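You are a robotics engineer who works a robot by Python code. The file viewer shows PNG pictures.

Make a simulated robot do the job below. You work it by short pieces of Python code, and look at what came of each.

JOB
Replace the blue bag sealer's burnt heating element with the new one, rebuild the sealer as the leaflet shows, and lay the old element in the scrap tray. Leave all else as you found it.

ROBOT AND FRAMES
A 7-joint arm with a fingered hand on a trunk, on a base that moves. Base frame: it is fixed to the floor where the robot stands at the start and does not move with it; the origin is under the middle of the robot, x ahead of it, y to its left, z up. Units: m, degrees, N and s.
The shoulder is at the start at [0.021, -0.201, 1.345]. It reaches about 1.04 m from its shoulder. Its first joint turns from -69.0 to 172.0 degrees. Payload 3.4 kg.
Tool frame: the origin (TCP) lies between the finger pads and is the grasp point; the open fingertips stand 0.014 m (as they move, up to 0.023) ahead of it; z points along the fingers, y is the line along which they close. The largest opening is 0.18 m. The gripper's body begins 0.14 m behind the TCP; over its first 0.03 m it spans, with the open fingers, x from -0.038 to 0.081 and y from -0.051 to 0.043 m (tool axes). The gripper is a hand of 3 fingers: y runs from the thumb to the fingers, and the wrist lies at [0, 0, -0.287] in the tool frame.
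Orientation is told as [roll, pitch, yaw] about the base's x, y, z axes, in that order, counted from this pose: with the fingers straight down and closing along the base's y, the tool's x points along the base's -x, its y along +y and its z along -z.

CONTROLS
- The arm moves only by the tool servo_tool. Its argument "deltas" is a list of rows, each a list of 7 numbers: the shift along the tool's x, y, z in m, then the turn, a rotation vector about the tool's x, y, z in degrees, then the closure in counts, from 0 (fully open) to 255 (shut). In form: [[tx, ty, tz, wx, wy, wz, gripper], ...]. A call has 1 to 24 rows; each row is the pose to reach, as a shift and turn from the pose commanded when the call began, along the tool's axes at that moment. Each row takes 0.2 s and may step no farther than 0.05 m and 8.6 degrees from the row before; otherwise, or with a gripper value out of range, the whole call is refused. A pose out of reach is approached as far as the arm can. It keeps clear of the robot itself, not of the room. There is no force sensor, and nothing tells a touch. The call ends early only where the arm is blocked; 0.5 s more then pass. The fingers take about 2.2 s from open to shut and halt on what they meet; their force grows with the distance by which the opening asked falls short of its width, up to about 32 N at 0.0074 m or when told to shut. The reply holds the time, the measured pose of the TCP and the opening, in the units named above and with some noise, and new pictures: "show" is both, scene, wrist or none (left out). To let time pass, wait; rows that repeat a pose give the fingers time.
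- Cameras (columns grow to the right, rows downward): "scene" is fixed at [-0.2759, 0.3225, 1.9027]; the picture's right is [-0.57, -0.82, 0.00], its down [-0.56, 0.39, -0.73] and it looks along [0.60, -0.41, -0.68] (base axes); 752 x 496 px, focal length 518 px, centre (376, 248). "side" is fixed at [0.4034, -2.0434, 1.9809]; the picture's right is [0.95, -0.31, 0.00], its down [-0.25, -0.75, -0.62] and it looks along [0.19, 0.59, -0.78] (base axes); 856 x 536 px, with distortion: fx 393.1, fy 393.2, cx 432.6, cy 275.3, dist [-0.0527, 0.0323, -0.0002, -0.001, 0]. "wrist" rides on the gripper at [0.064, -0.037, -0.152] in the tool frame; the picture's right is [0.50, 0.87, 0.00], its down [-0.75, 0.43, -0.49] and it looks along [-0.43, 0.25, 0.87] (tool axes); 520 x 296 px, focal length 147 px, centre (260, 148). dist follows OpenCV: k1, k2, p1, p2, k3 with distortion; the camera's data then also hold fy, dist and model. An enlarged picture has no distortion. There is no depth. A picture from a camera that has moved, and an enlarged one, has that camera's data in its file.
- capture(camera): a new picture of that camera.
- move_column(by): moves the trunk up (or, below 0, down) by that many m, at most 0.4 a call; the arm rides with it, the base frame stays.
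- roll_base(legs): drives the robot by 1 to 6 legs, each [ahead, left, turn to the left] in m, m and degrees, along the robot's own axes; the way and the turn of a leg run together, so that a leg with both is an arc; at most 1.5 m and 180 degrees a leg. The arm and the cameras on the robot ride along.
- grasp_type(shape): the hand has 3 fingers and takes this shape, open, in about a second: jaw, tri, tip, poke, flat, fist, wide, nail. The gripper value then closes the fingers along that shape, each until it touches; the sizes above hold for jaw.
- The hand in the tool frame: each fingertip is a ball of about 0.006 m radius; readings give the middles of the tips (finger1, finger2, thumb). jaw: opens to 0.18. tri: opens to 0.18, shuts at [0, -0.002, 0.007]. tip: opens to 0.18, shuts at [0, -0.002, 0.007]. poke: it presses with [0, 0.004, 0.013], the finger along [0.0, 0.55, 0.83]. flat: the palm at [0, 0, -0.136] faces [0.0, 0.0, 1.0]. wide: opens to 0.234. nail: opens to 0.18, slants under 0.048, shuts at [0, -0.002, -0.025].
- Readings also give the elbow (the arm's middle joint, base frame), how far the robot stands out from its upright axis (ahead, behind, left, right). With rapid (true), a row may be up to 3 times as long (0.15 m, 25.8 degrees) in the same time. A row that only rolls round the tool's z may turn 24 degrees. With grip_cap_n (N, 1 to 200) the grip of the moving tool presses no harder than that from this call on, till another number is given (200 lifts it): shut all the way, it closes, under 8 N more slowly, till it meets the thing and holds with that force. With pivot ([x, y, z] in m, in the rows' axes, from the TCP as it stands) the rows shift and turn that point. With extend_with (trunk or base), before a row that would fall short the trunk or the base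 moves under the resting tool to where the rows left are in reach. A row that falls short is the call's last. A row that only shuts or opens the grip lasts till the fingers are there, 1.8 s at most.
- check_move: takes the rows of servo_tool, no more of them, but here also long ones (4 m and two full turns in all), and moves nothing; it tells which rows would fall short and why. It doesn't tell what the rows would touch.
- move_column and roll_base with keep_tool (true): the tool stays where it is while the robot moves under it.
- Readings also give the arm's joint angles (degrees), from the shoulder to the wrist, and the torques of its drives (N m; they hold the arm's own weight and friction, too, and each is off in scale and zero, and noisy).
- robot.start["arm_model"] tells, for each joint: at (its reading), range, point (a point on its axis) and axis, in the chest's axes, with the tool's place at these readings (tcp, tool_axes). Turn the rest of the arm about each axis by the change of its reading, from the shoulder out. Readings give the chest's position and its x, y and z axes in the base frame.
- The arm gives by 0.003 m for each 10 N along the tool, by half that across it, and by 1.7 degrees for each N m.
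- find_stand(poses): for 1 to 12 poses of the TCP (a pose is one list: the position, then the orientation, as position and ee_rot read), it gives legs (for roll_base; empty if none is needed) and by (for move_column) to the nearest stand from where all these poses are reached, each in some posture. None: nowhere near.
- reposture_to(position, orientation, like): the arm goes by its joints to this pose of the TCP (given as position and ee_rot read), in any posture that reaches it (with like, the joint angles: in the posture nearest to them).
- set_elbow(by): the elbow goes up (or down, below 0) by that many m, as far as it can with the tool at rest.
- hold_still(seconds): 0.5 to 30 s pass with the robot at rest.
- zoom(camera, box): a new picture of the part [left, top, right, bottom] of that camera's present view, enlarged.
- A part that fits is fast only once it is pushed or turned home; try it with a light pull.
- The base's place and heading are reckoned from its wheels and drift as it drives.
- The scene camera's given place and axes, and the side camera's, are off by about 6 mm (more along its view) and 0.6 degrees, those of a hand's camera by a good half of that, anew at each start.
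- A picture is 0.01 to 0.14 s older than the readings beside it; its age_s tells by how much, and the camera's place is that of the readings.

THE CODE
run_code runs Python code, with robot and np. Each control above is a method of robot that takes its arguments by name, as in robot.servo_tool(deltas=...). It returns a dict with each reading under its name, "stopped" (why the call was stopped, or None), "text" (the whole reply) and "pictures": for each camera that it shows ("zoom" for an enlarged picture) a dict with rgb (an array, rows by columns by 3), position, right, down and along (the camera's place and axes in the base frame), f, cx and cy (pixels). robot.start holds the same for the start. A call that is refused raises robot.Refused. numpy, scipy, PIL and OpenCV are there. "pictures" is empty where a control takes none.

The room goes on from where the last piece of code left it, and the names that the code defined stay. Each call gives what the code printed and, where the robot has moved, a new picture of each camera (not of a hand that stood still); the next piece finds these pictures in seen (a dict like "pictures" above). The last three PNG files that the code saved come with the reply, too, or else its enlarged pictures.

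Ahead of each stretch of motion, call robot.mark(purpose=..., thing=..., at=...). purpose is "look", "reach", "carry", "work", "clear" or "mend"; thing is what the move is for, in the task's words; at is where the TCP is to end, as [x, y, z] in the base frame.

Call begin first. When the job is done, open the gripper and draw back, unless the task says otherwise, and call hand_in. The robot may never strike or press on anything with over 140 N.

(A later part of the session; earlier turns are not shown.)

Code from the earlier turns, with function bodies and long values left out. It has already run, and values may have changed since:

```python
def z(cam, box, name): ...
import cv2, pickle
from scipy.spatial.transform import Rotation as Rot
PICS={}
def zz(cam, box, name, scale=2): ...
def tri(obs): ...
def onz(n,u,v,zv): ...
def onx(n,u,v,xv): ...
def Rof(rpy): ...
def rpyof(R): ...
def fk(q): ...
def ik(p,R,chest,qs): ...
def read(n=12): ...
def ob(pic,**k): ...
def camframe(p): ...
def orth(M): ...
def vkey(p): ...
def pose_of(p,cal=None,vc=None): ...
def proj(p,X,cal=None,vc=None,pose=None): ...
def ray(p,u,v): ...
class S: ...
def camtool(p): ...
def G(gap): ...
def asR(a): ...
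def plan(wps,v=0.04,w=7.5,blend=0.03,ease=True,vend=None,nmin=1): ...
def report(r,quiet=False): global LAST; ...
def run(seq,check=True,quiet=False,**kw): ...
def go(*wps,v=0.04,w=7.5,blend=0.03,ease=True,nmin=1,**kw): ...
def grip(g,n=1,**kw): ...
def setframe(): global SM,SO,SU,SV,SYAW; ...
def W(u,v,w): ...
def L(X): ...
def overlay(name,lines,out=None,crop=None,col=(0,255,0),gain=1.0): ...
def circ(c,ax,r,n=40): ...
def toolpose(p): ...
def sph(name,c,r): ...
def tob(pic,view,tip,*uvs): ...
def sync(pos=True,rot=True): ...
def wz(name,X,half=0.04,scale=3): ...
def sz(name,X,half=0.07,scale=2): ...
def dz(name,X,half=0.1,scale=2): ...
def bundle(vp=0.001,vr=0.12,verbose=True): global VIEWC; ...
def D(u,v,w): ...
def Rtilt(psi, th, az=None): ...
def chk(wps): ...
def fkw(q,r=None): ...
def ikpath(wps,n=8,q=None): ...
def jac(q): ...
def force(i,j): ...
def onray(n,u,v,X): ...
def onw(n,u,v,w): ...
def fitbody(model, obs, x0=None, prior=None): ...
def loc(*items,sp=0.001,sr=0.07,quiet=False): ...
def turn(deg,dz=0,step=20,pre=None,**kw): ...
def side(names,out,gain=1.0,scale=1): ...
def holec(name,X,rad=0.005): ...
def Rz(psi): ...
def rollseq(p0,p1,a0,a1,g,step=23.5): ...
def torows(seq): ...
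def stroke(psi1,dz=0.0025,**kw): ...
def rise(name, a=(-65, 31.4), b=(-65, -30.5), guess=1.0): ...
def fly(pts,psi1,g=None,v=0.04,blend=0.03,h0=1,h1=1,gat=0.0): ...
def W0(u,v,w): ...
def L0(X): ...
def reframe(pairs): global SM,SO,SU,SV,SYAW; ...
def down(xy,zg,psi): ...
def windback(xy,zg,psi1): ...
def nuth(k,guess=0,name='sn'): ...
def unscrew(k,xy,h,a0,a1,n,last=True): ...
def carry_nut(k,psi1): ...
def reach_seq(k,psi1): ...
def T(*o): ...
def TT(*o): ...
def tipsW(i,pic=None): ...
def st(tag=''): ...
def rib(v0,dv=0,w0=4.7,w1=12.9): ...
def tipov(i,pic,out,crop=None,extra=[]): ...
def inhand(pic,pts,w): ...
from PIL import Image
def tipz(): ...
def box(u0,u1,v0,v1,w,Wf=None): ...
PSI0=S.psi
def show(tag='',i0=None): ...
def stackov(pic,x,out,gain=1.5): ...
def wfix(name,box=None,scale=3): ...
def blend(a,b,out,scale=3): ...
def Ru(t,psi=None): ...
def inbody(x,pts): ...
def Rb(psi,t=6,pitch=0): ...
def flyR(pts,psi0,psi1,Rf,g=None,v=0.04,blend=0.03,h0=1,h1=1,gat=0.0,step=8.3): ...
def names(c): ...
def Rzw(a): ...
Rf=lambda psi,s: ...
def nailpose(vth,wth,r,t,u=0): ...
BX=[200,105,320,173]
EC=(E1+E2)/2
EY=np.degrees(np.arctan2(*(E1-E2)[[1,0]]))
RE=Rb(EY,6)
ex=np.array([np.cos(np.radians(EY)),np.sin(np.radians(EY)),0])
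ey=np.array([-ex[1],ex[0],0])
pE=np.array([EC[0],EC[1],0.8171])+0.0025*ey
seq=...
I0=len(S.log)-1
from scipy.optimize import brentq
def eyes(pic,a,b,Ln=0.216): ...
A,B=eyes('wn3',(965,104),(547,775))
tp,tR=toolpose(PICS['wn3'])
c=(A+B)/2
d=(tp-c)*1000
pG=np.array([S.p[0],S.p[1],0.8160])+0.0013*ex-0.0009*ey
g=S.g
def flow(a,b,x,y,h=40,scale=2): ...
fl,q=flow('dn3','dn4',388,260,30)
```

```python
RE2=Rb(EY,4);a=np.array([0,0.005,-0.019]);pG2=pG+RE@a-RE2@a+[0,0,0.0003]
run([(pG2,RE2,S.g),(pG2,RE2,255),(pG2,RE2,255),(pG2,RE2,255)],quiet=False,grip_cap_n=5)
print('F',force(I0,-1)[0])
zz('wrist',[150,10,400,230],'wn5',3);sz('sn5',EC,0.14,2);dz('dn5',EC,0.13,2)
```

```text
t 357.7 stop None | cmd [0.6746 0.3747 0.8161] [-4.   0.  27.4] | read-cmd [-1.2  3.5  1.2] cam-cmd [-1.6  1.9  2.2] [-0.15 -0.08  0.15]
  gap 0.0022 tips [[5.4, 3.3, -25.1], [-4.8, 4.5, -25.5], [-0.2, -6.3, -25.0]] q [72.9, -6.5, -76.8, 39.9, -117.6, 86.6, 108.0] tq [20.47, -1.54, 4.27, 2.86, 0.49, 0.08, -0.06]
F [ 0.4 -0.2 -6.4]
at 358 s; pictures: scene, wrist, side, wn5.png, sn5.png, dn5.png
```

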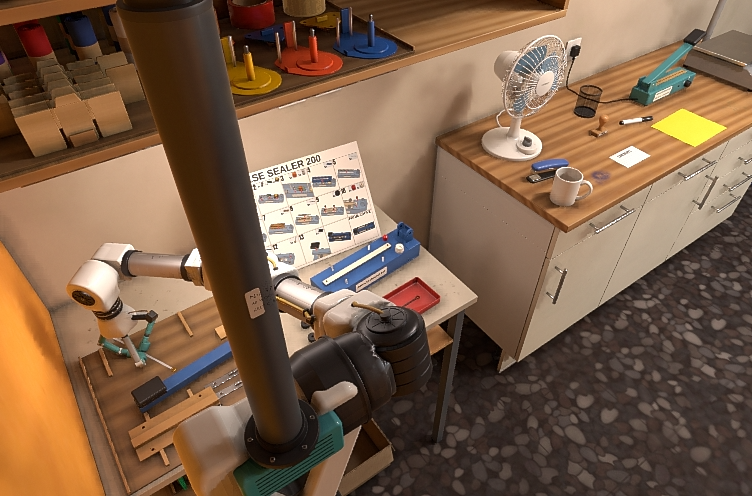

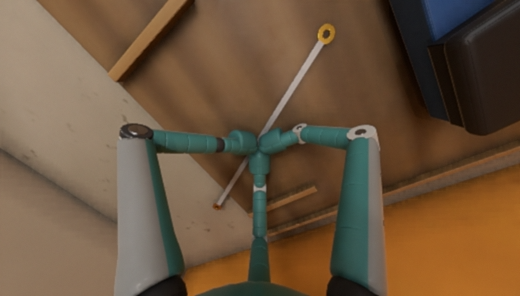

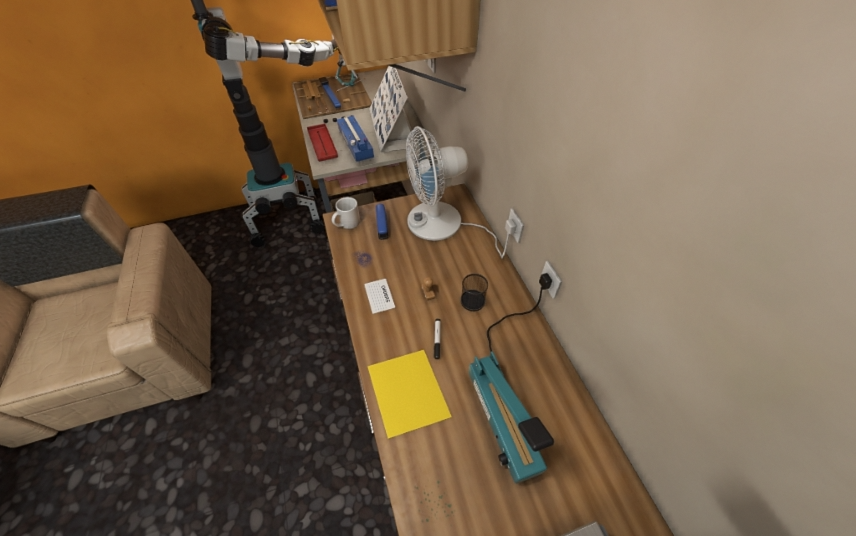

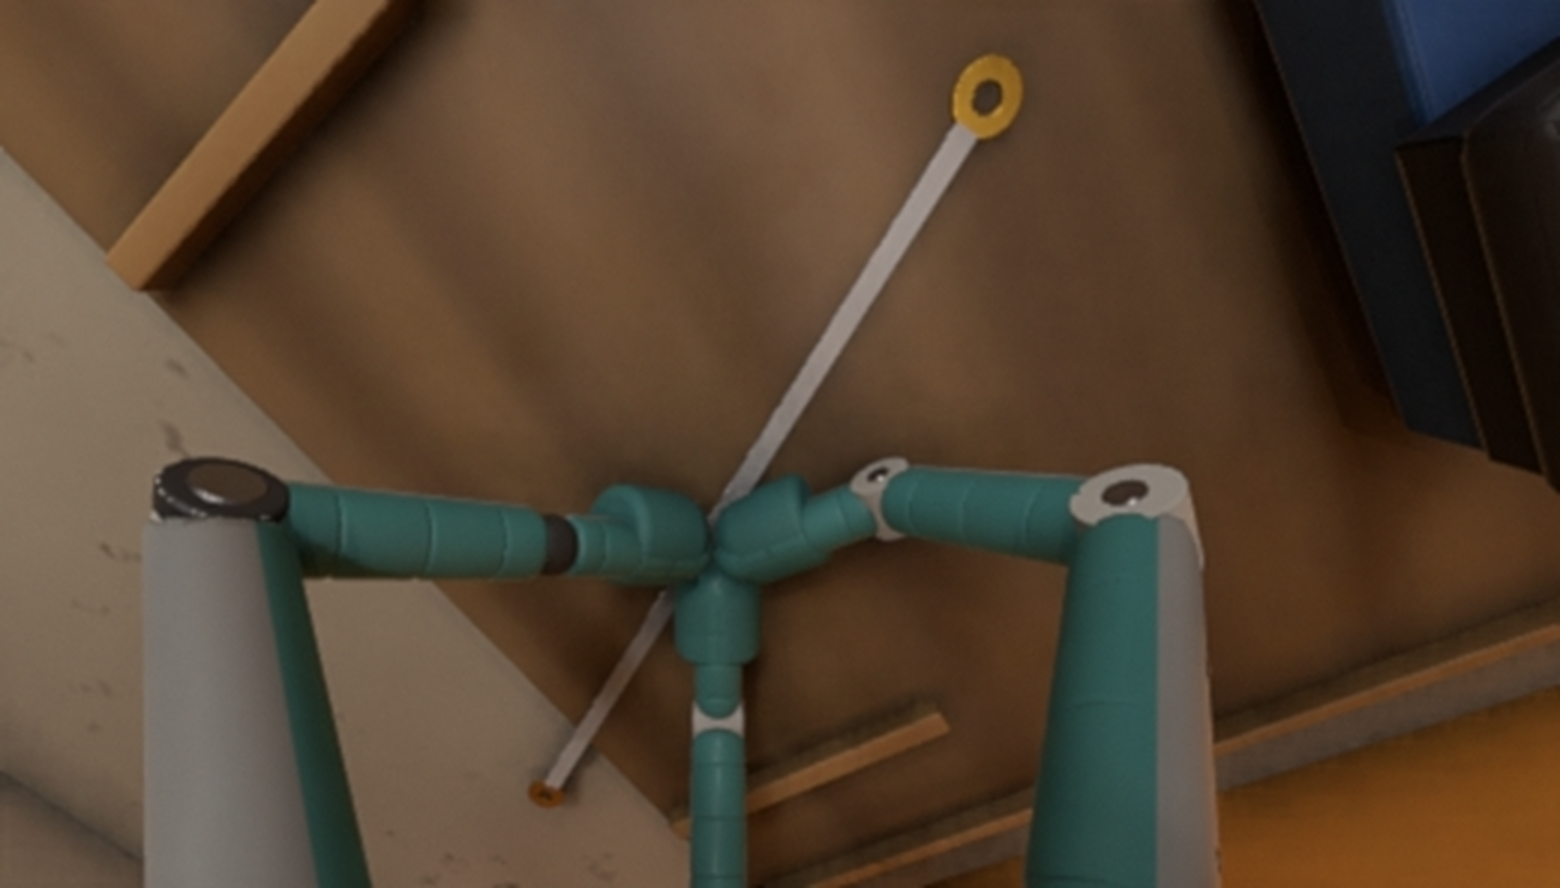

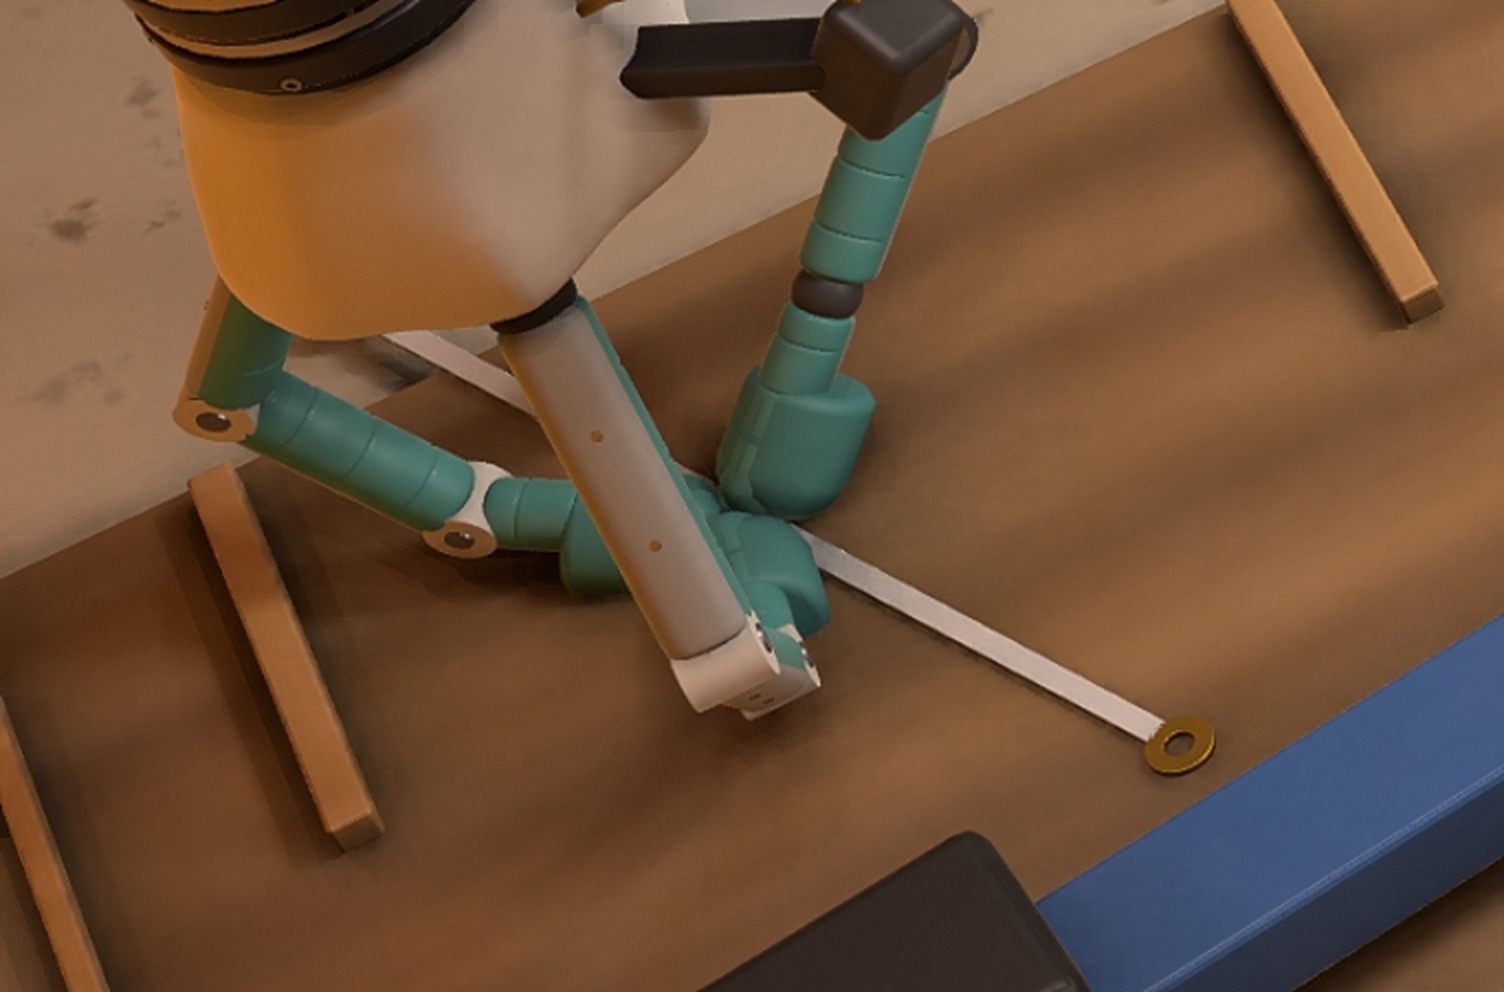

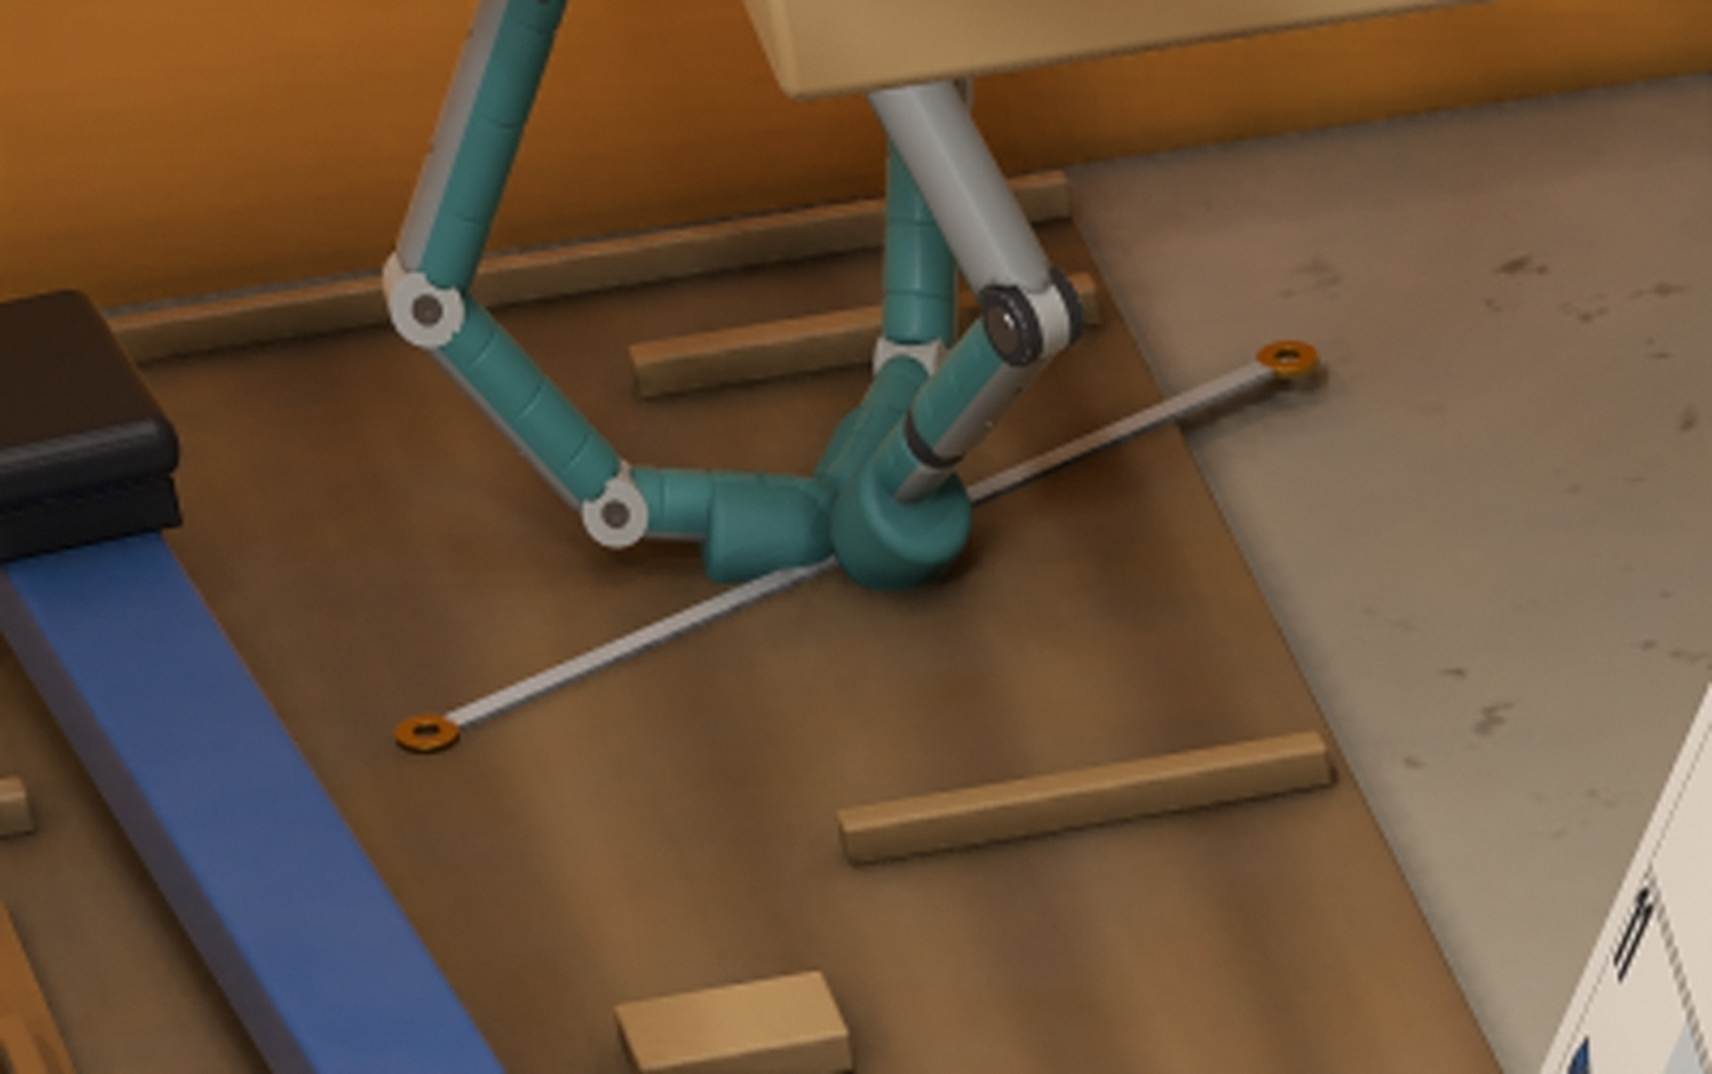

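```python
robot.mark(purpose='carry',thing='new heating element',at=[float(x) for x in W(0,-3,-8).round(4)])
run([(pG2+[0,0,z],RE2,255) for z in (0.002,0.004,0.0065,0.0095,0.013)],quiet=False,grip_cap_n=5)
zz('wrist',[150,10,400,230],'wn6',3);sz('sn6',EC,0.14,2);dz('dn6',EC,0.13,2)
```

```text
t 359.1 stop None | cmd [0.6746 0.3747 0.8291] [-4.   0.  27.4] | read-cmd [-1.2  3.5 -2.5] cam-cmd [-1.4  1.6 -2.7] [-0.14 -0.05  0.13]
  gap 0.0014 tips [[5.4, 3.3, -25.1], [-4.8, 4.5, -25.5], [-0.2, -6.3, -25.0]] q [73.5, -6.1, -76.6, 41.0, -117.2, 87.6, 108.5] tq [25.12, -1.97, 6.43, 4.17, 0.99, 0.2, -0.05]
at 359 s; pictures: scene, wrist, side, wn6.png, sn6.png, dn6.png
```

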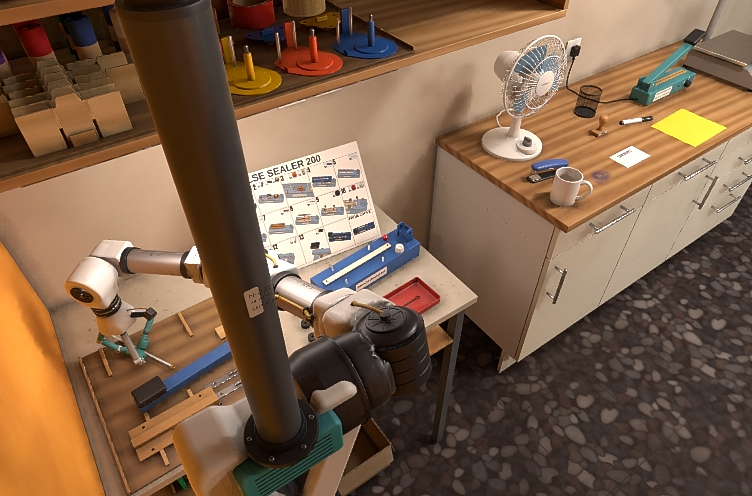

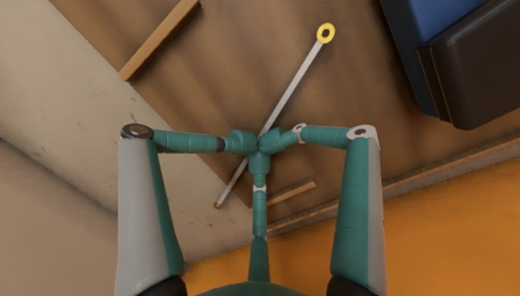

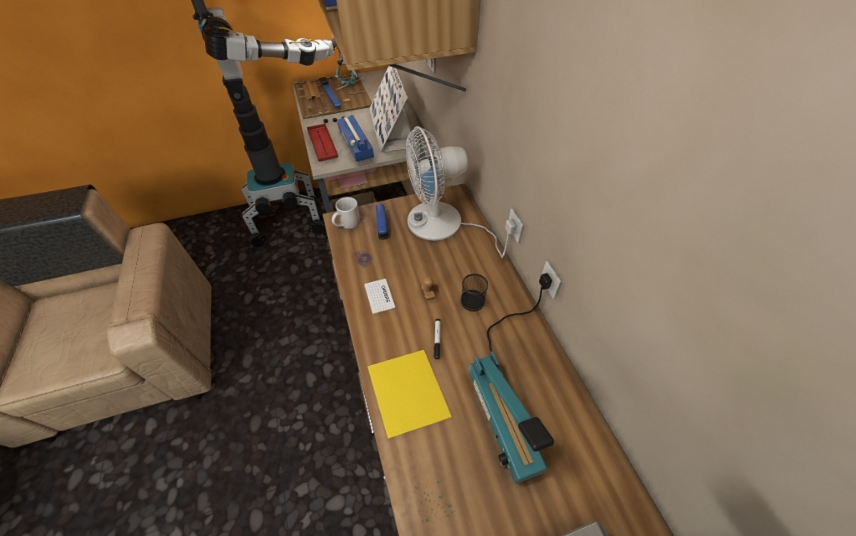

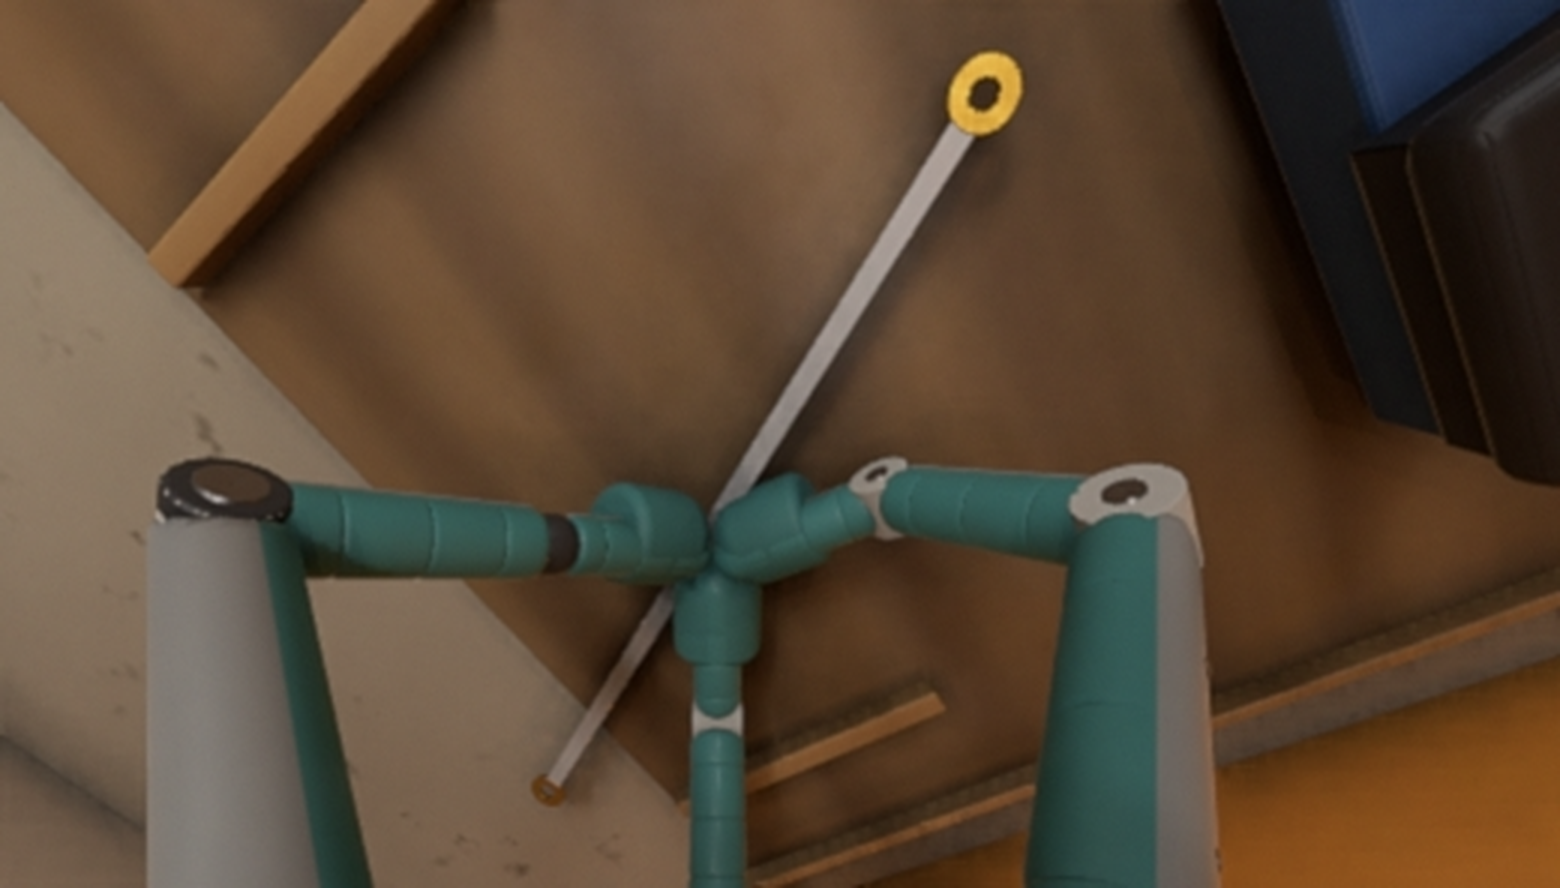

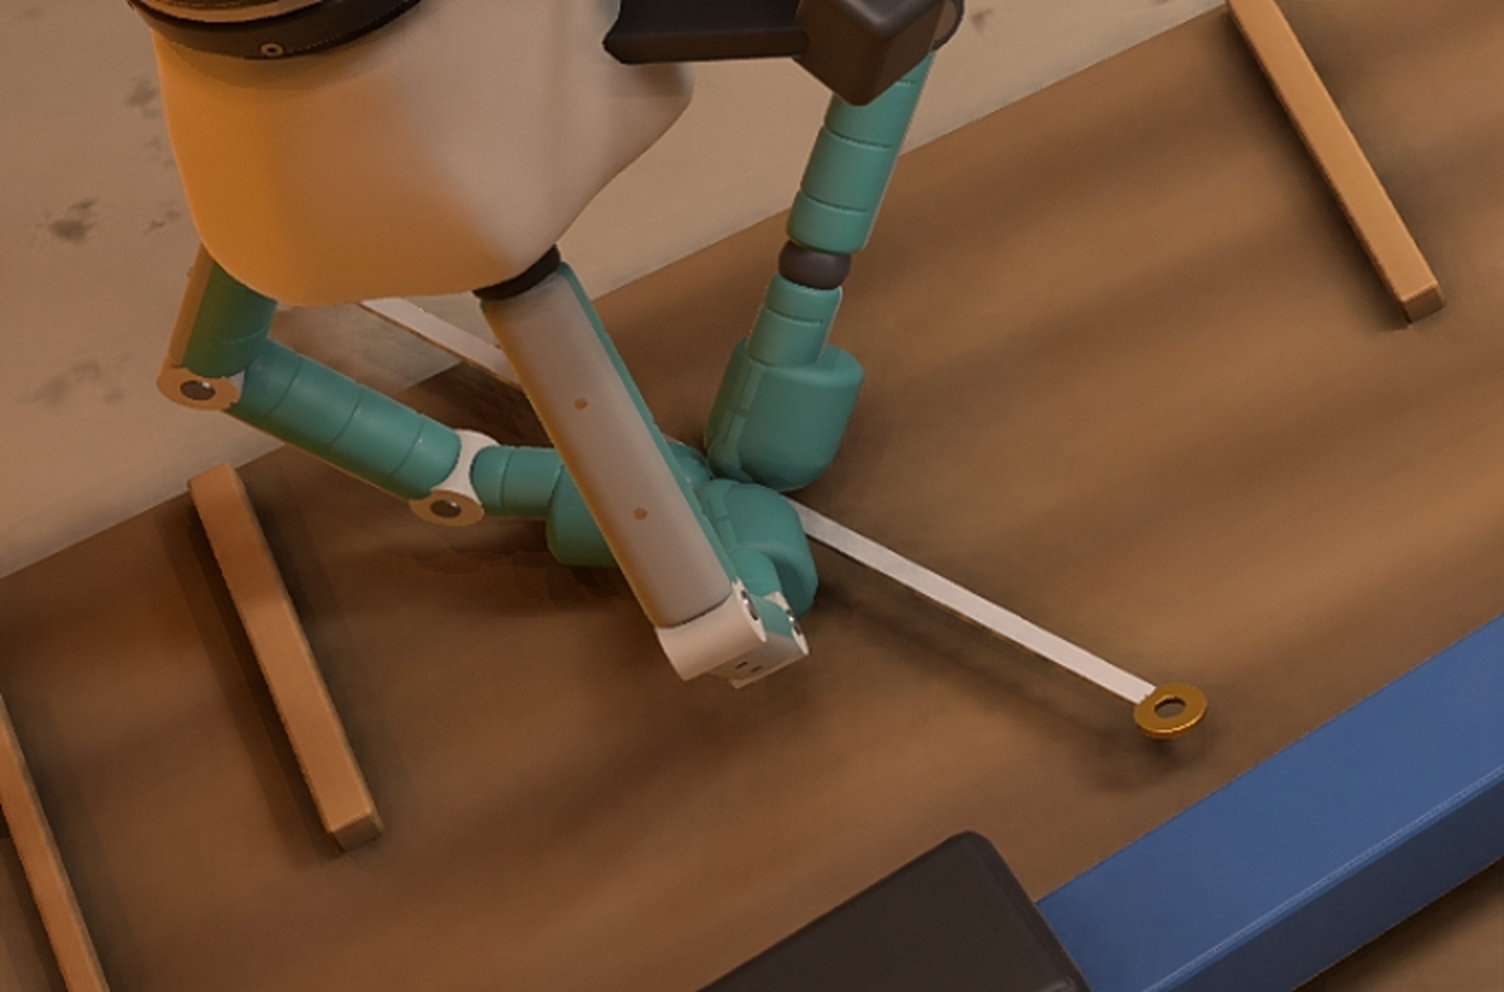

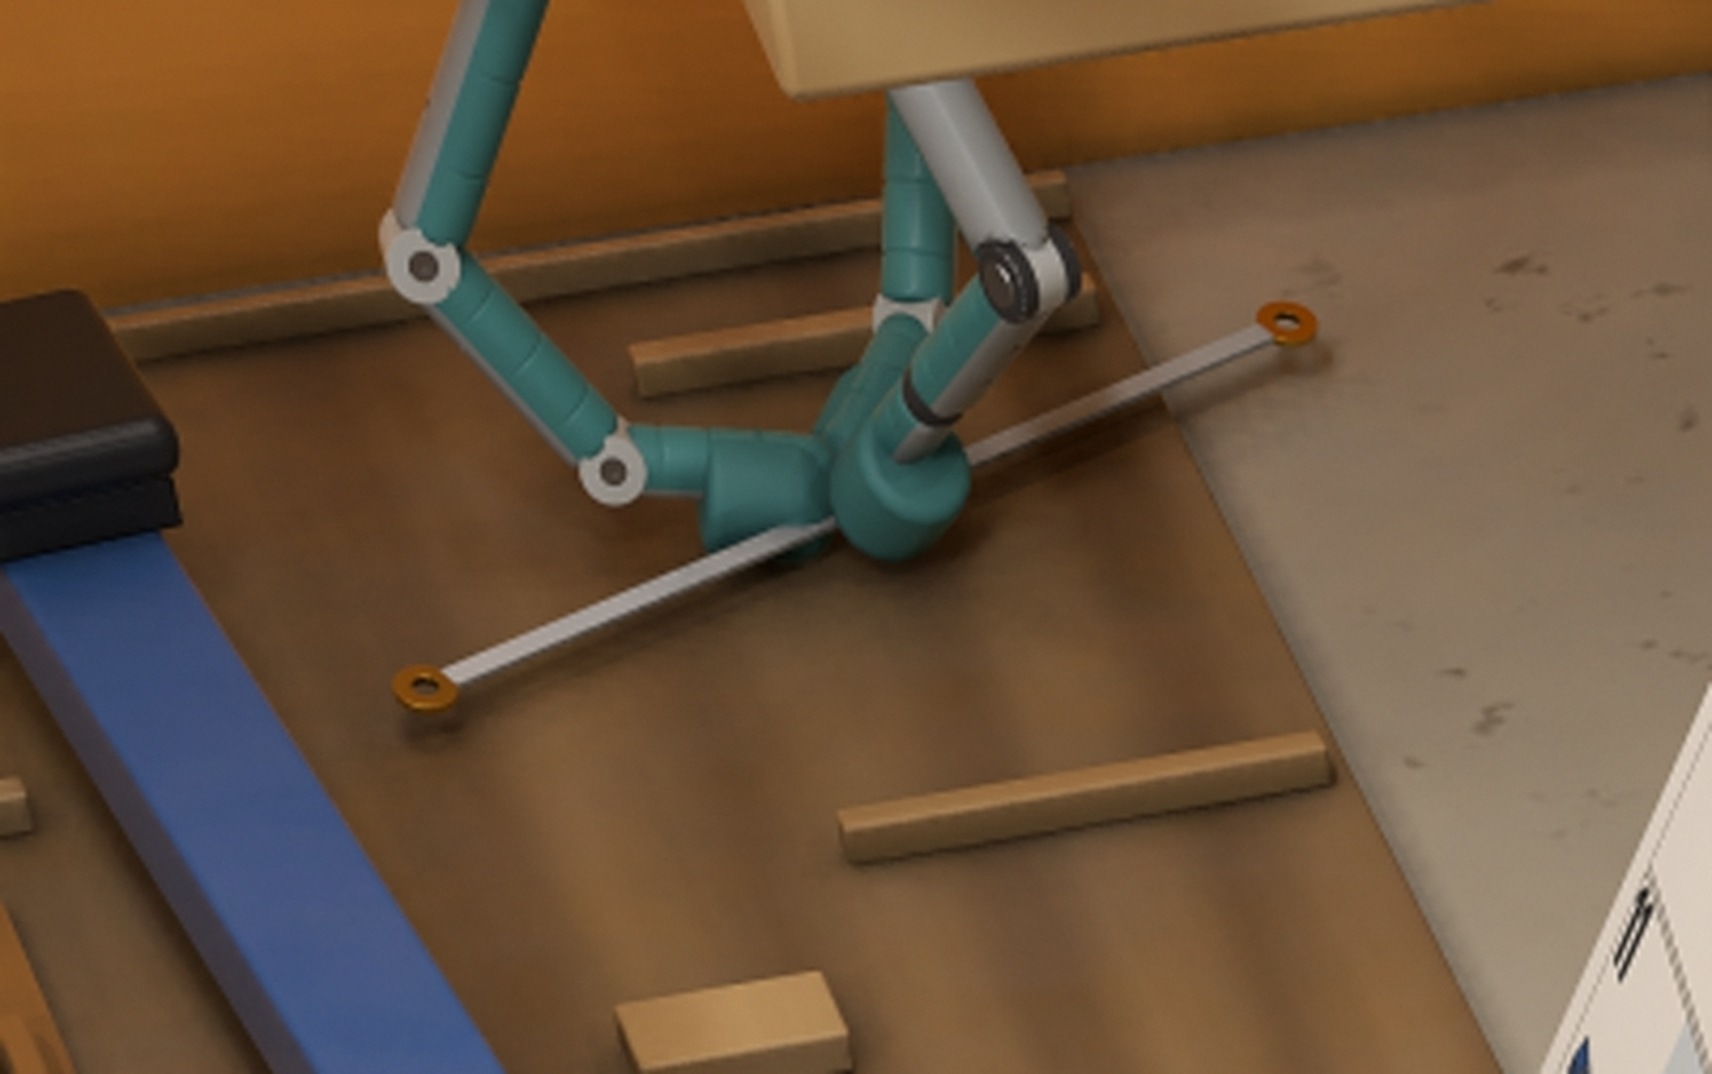

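```python
A=tri([('wn6',985,93),('sn6',1170,707),('dn6',425,685)]);B=tri([('wn6',548,790),('dn6',1287,321)]);print(A,B,np.linalg.norm(A[0]-B[0]))
tp,tR=toolpose(PICS['wn6']);At,Bt=(A[0]-tp)@tR,(B[0]-tp)@tR;print(At*1000,Bt*1000)
dz('dp1',W(0,0,12),0.11,2);sz('sp1',W(108,0,12),0.05,2);sz('sp2',W(-108,0,12),0.05,2)
```

```text
(array([0.5792, 0.3237, 0.8465]), [0.0005715510009984692, 0.0005860788332898612, 0.0003529227402073881]) (array([0.7701, 0.4247, 0.8441]), [0.0003012880370254218, 0.00030128803702530945]) 0.2160169812667331
[107.669   -4.765  -19.7679] [-108.3303   -3.079   -17.5734]
at 359 s; pictures: dp1.png, sp1.png, sp2.png
```

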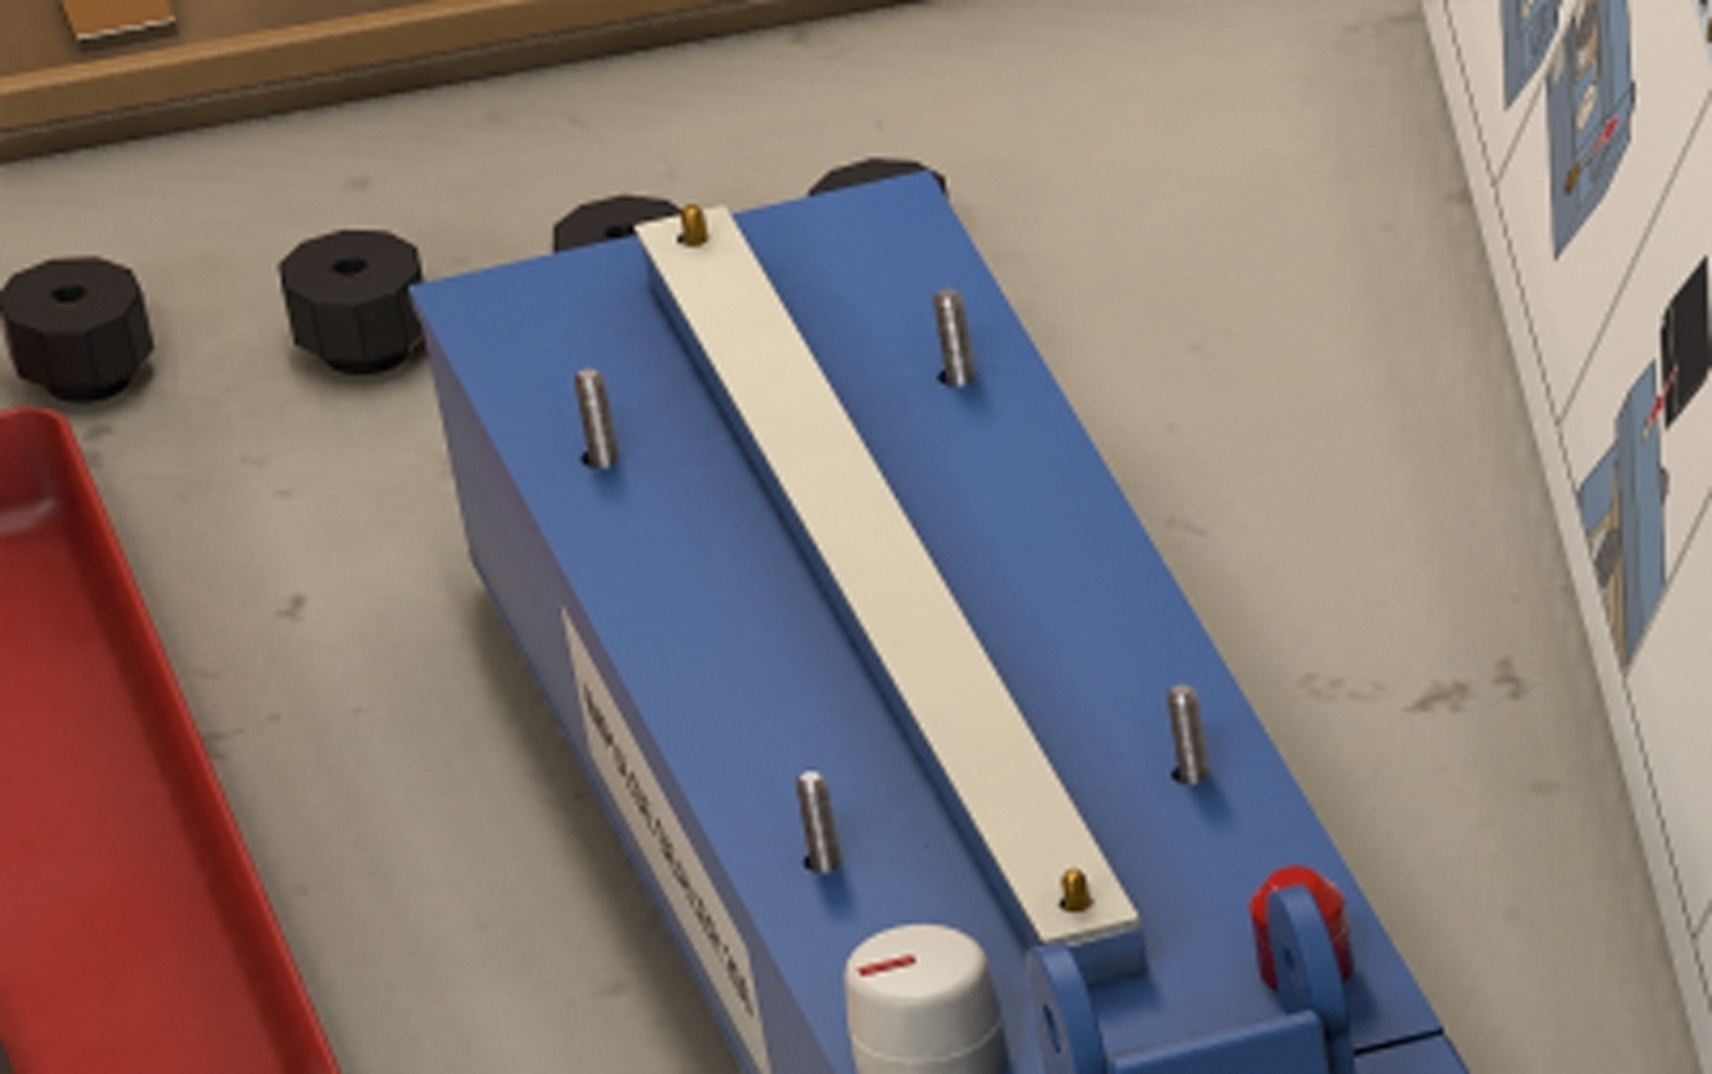

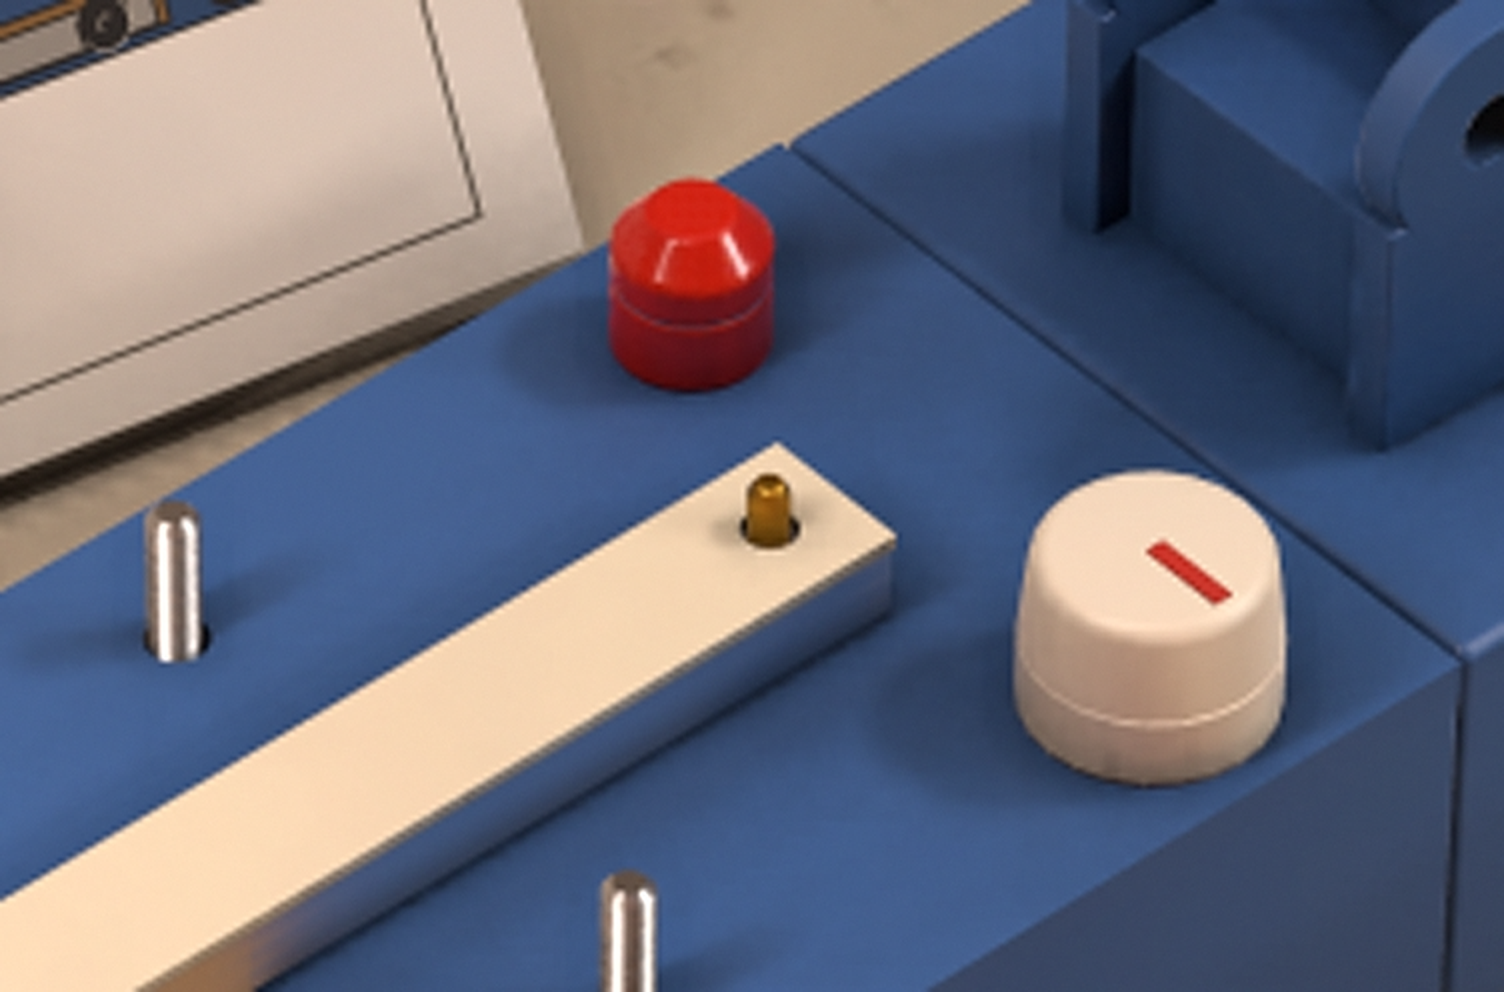

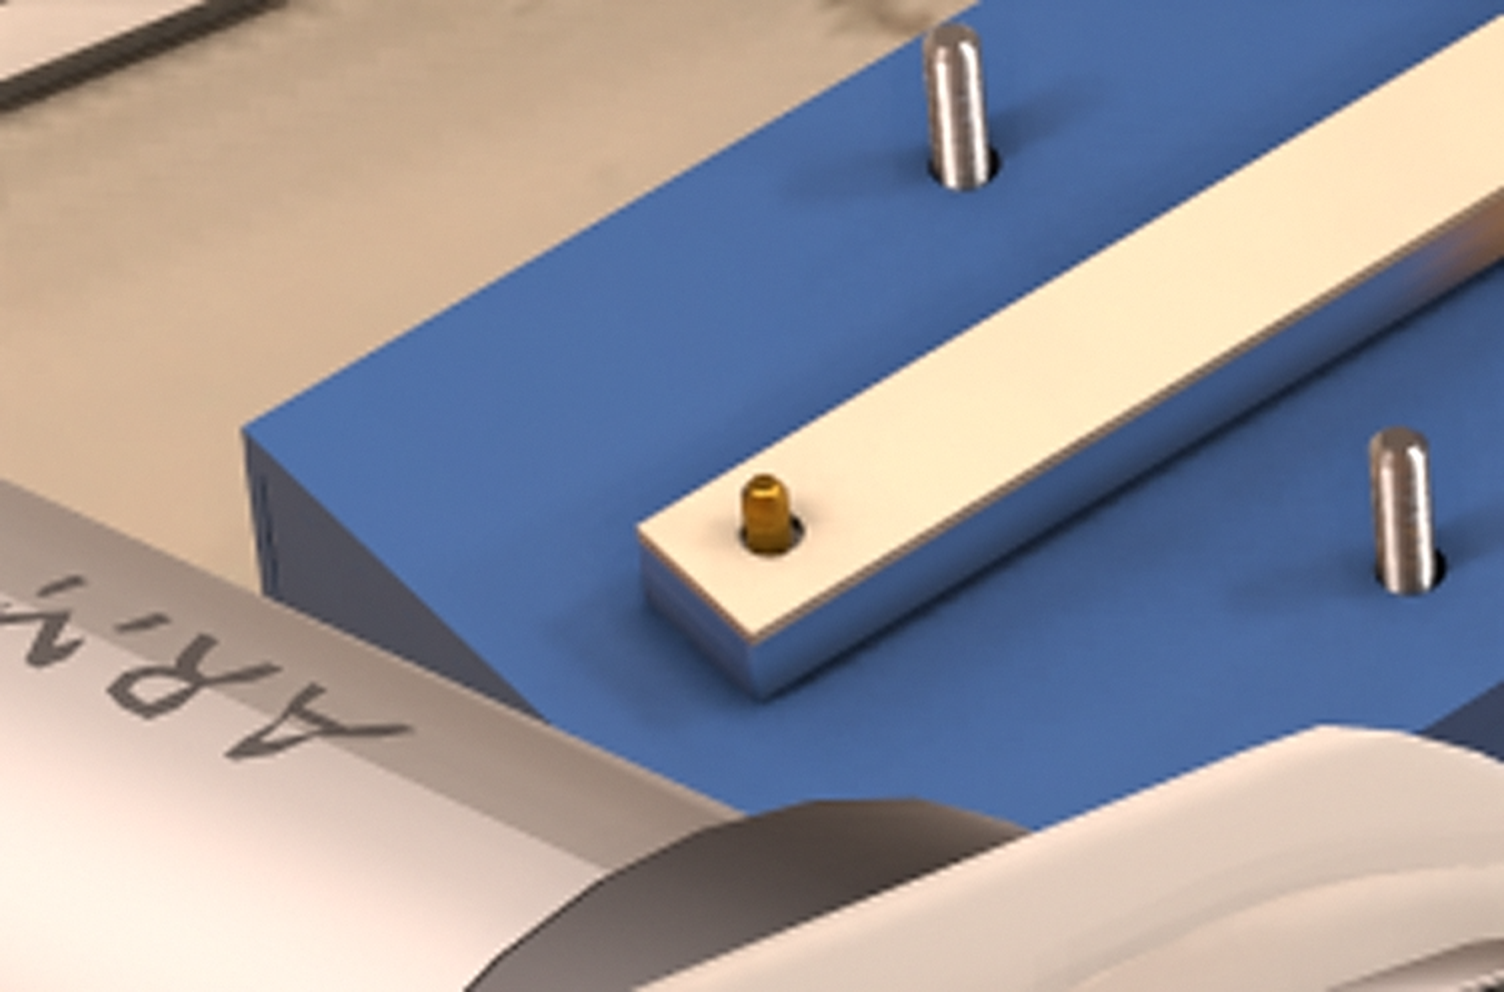

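```python
PA=tri([('sp1',769,481),('dp1',1072,872)]);PB_=tri([('sp2',764,481),('dp1',692,208)]);print(L(PA[0]).round(1),PA[1],L(PB_[0]).round(1),PB_[1])
POSTA,POSTB=PA[0],PB_[0]
def align(At,Bt,TA,TB,Rn):
    a=Rn@(At-Bt);b=TA-TB;a/=np.linalg.norm(a);b=b/np.linalg.norm(b)
    v=np.cross(a,b);R=Rot.from_rotvec(v/np.linalg.norm(v)*np.arcsin(np.linalg.norm(v))).as_matrix()@Rn
    return (TA+TB)/2-R@(At+Bt)/2,R
zt=SO[2]+0.0202
TA=np.r_[POSTA[:2],zt];TB=np.r_[POSTB[:2],zt]
pH,RH=align(At,Bt,TA,TB,Ru(10));print(L(pH),rpyof(RH))
corr=Rot.from_matrix(RH@Ru(10).T).as_rotvec()
seq=flyR([S.p+[-0.01,-0.015,0.05],np.array([0.60,0.14,0.92]),pH+[-0.002,0.02,0.04],pH],EY,PSI0,lambda psi,s:Rot.from_rotvec(corr*s).as_matrix()@Rb(psi,4+6*s),v=[0.02,0.035,0.035,0.014],blend=0.035,h0=3,h1=4)
print(len(seq))
for p,R,g in seq[::2]: print(p.round(3),(p+R@At).round(3),(p+R@Bt).round(3))
```

```text
[107.7  -0.3  15.6] [9.60339927032681e-06, 9.603399270314996e-06] [-108.    -0.8   15.6] [0.00010946157517437812, 0.00010946157517437806]
[-0.0209 -1.1706  1.1294] [-9.9974 -0.6509 95.4133]
24
[0.674 0.373 0.834] [0.58  0.321 0.854] [0.771 0.421 0.851]
[0.667 0.363 0.865] [0.573 0.31  0.885] [0.764 0.411 0.883]
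[0.651 0.312 0.888] [0.565 0.248 0.908] [0.74  0.374 0.906]
[0.632 0.248 0.9  ] [0.555 0.172 0.92 ] [0.711 0.321 0.918]
[0.613 0.183 0.912] [0.548 0.097 0.932] [0.681 0.267 0.93 ]
[0.598 0.117 0.92 ] [0.546 0.023 0.94 ] [0.654 0.209 0.939]
[0.593 0.048 0.922] [ 0.554 -0.052  0.941] [0.636 0.148 0.94 ]
[ 0.588 -0.02   0.923] [ 0.563 -0.125  0.943] [0.616 0.085 0.942]
[ 0.583 -0.088  0.925] [ 0.572 -0.196  0.944] [0.596 0.019 0.944]
[ 0.578 -0.157  0.926] [ 0.582 -0.264  0.945] [ 0.576 -0.049  0.945]
[ 0.576 -0.197  0.911] [ 0.588 -0.304  0.93 ] [ 0.566 -0.089  0.93 ]
[ 0.578 -0.207  0.89 ] [ 0.589 -0.315  0.909] [ 0.567 -0.1    0.909]
at 359 s; pictures: none, as the robot has not moved
```

```python
robot.mark(purpose='carry',thing='new heating element',at=[float(x) for x in (pH-[0,0,0.008]).round(4)])
run(seq,quiet=True,grip_cap_n=5);S.psi=PSI0
I0=len(S.log)-1;show('hover')
def lookposts(t):
    wz('wA'+t,POSTA,0.03,2);wz('wB'+t,POSTB,0.03,2);sz('sA'+t,POSTA,0.05,2);sz('sB'+t,POSTB,0.05,2);dz('dd'+t,W(0,0,15),0.11,2)
    ims=[]
    for k,X in (('wA',POSTA),('sA',POSTA),('dd',POSTA),('wB',POSTB),('sB',POSTB),('dd',POSTB)):
        p=PICS[k+t];uv=proj(p,X);im=Image.open(k+t+'.png');sc=np.linalg.norm(proj(p,X+0.001*pose_of(p)[1][:,0])-uv)
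        h=int(16*sc);x0,y0=int(uv[0]-h),int(uv[1]-h)
        c=Image.fromarray(np.clip((np.array(im.crop((x0,y0,x0+2*h,y0+2*h)))/255.)**(1/1.4)*255,0,255).astype('uint8')).resize((500,500),Image.LANCZOS);ims.append((c,k+t,x0,y0,2*h/500))
    M=Image.new('RGB',(1500,1000))
    for i,e in enumerate(ims): M.paste(e[0],(i%3*500,i//3*500))
    M.save('mos.png');return ims
def mp(ims,x,y):
    e=ims[int(y//500)*3+int(x//500)];return (e[1],e[2]+(x%500)*e[4],e[3]+(y%500)*e[4])
MS=lookposts('1')
```

```text
hover t 365.1 cmd [-0.  -1.2  1.1] read [-2.  -0.4  2. ] cam [-0.3 -0.2  2.3] [[5.4, 3.3, -25.1], [-4.8, 4.5, -25.5], [-0.7, -7.3, -23.6]] [0. 0. 0.] 0.0014
at 365 s; pictures: scene, wrist, side, sB1.png, dd1.png, mos.png
```

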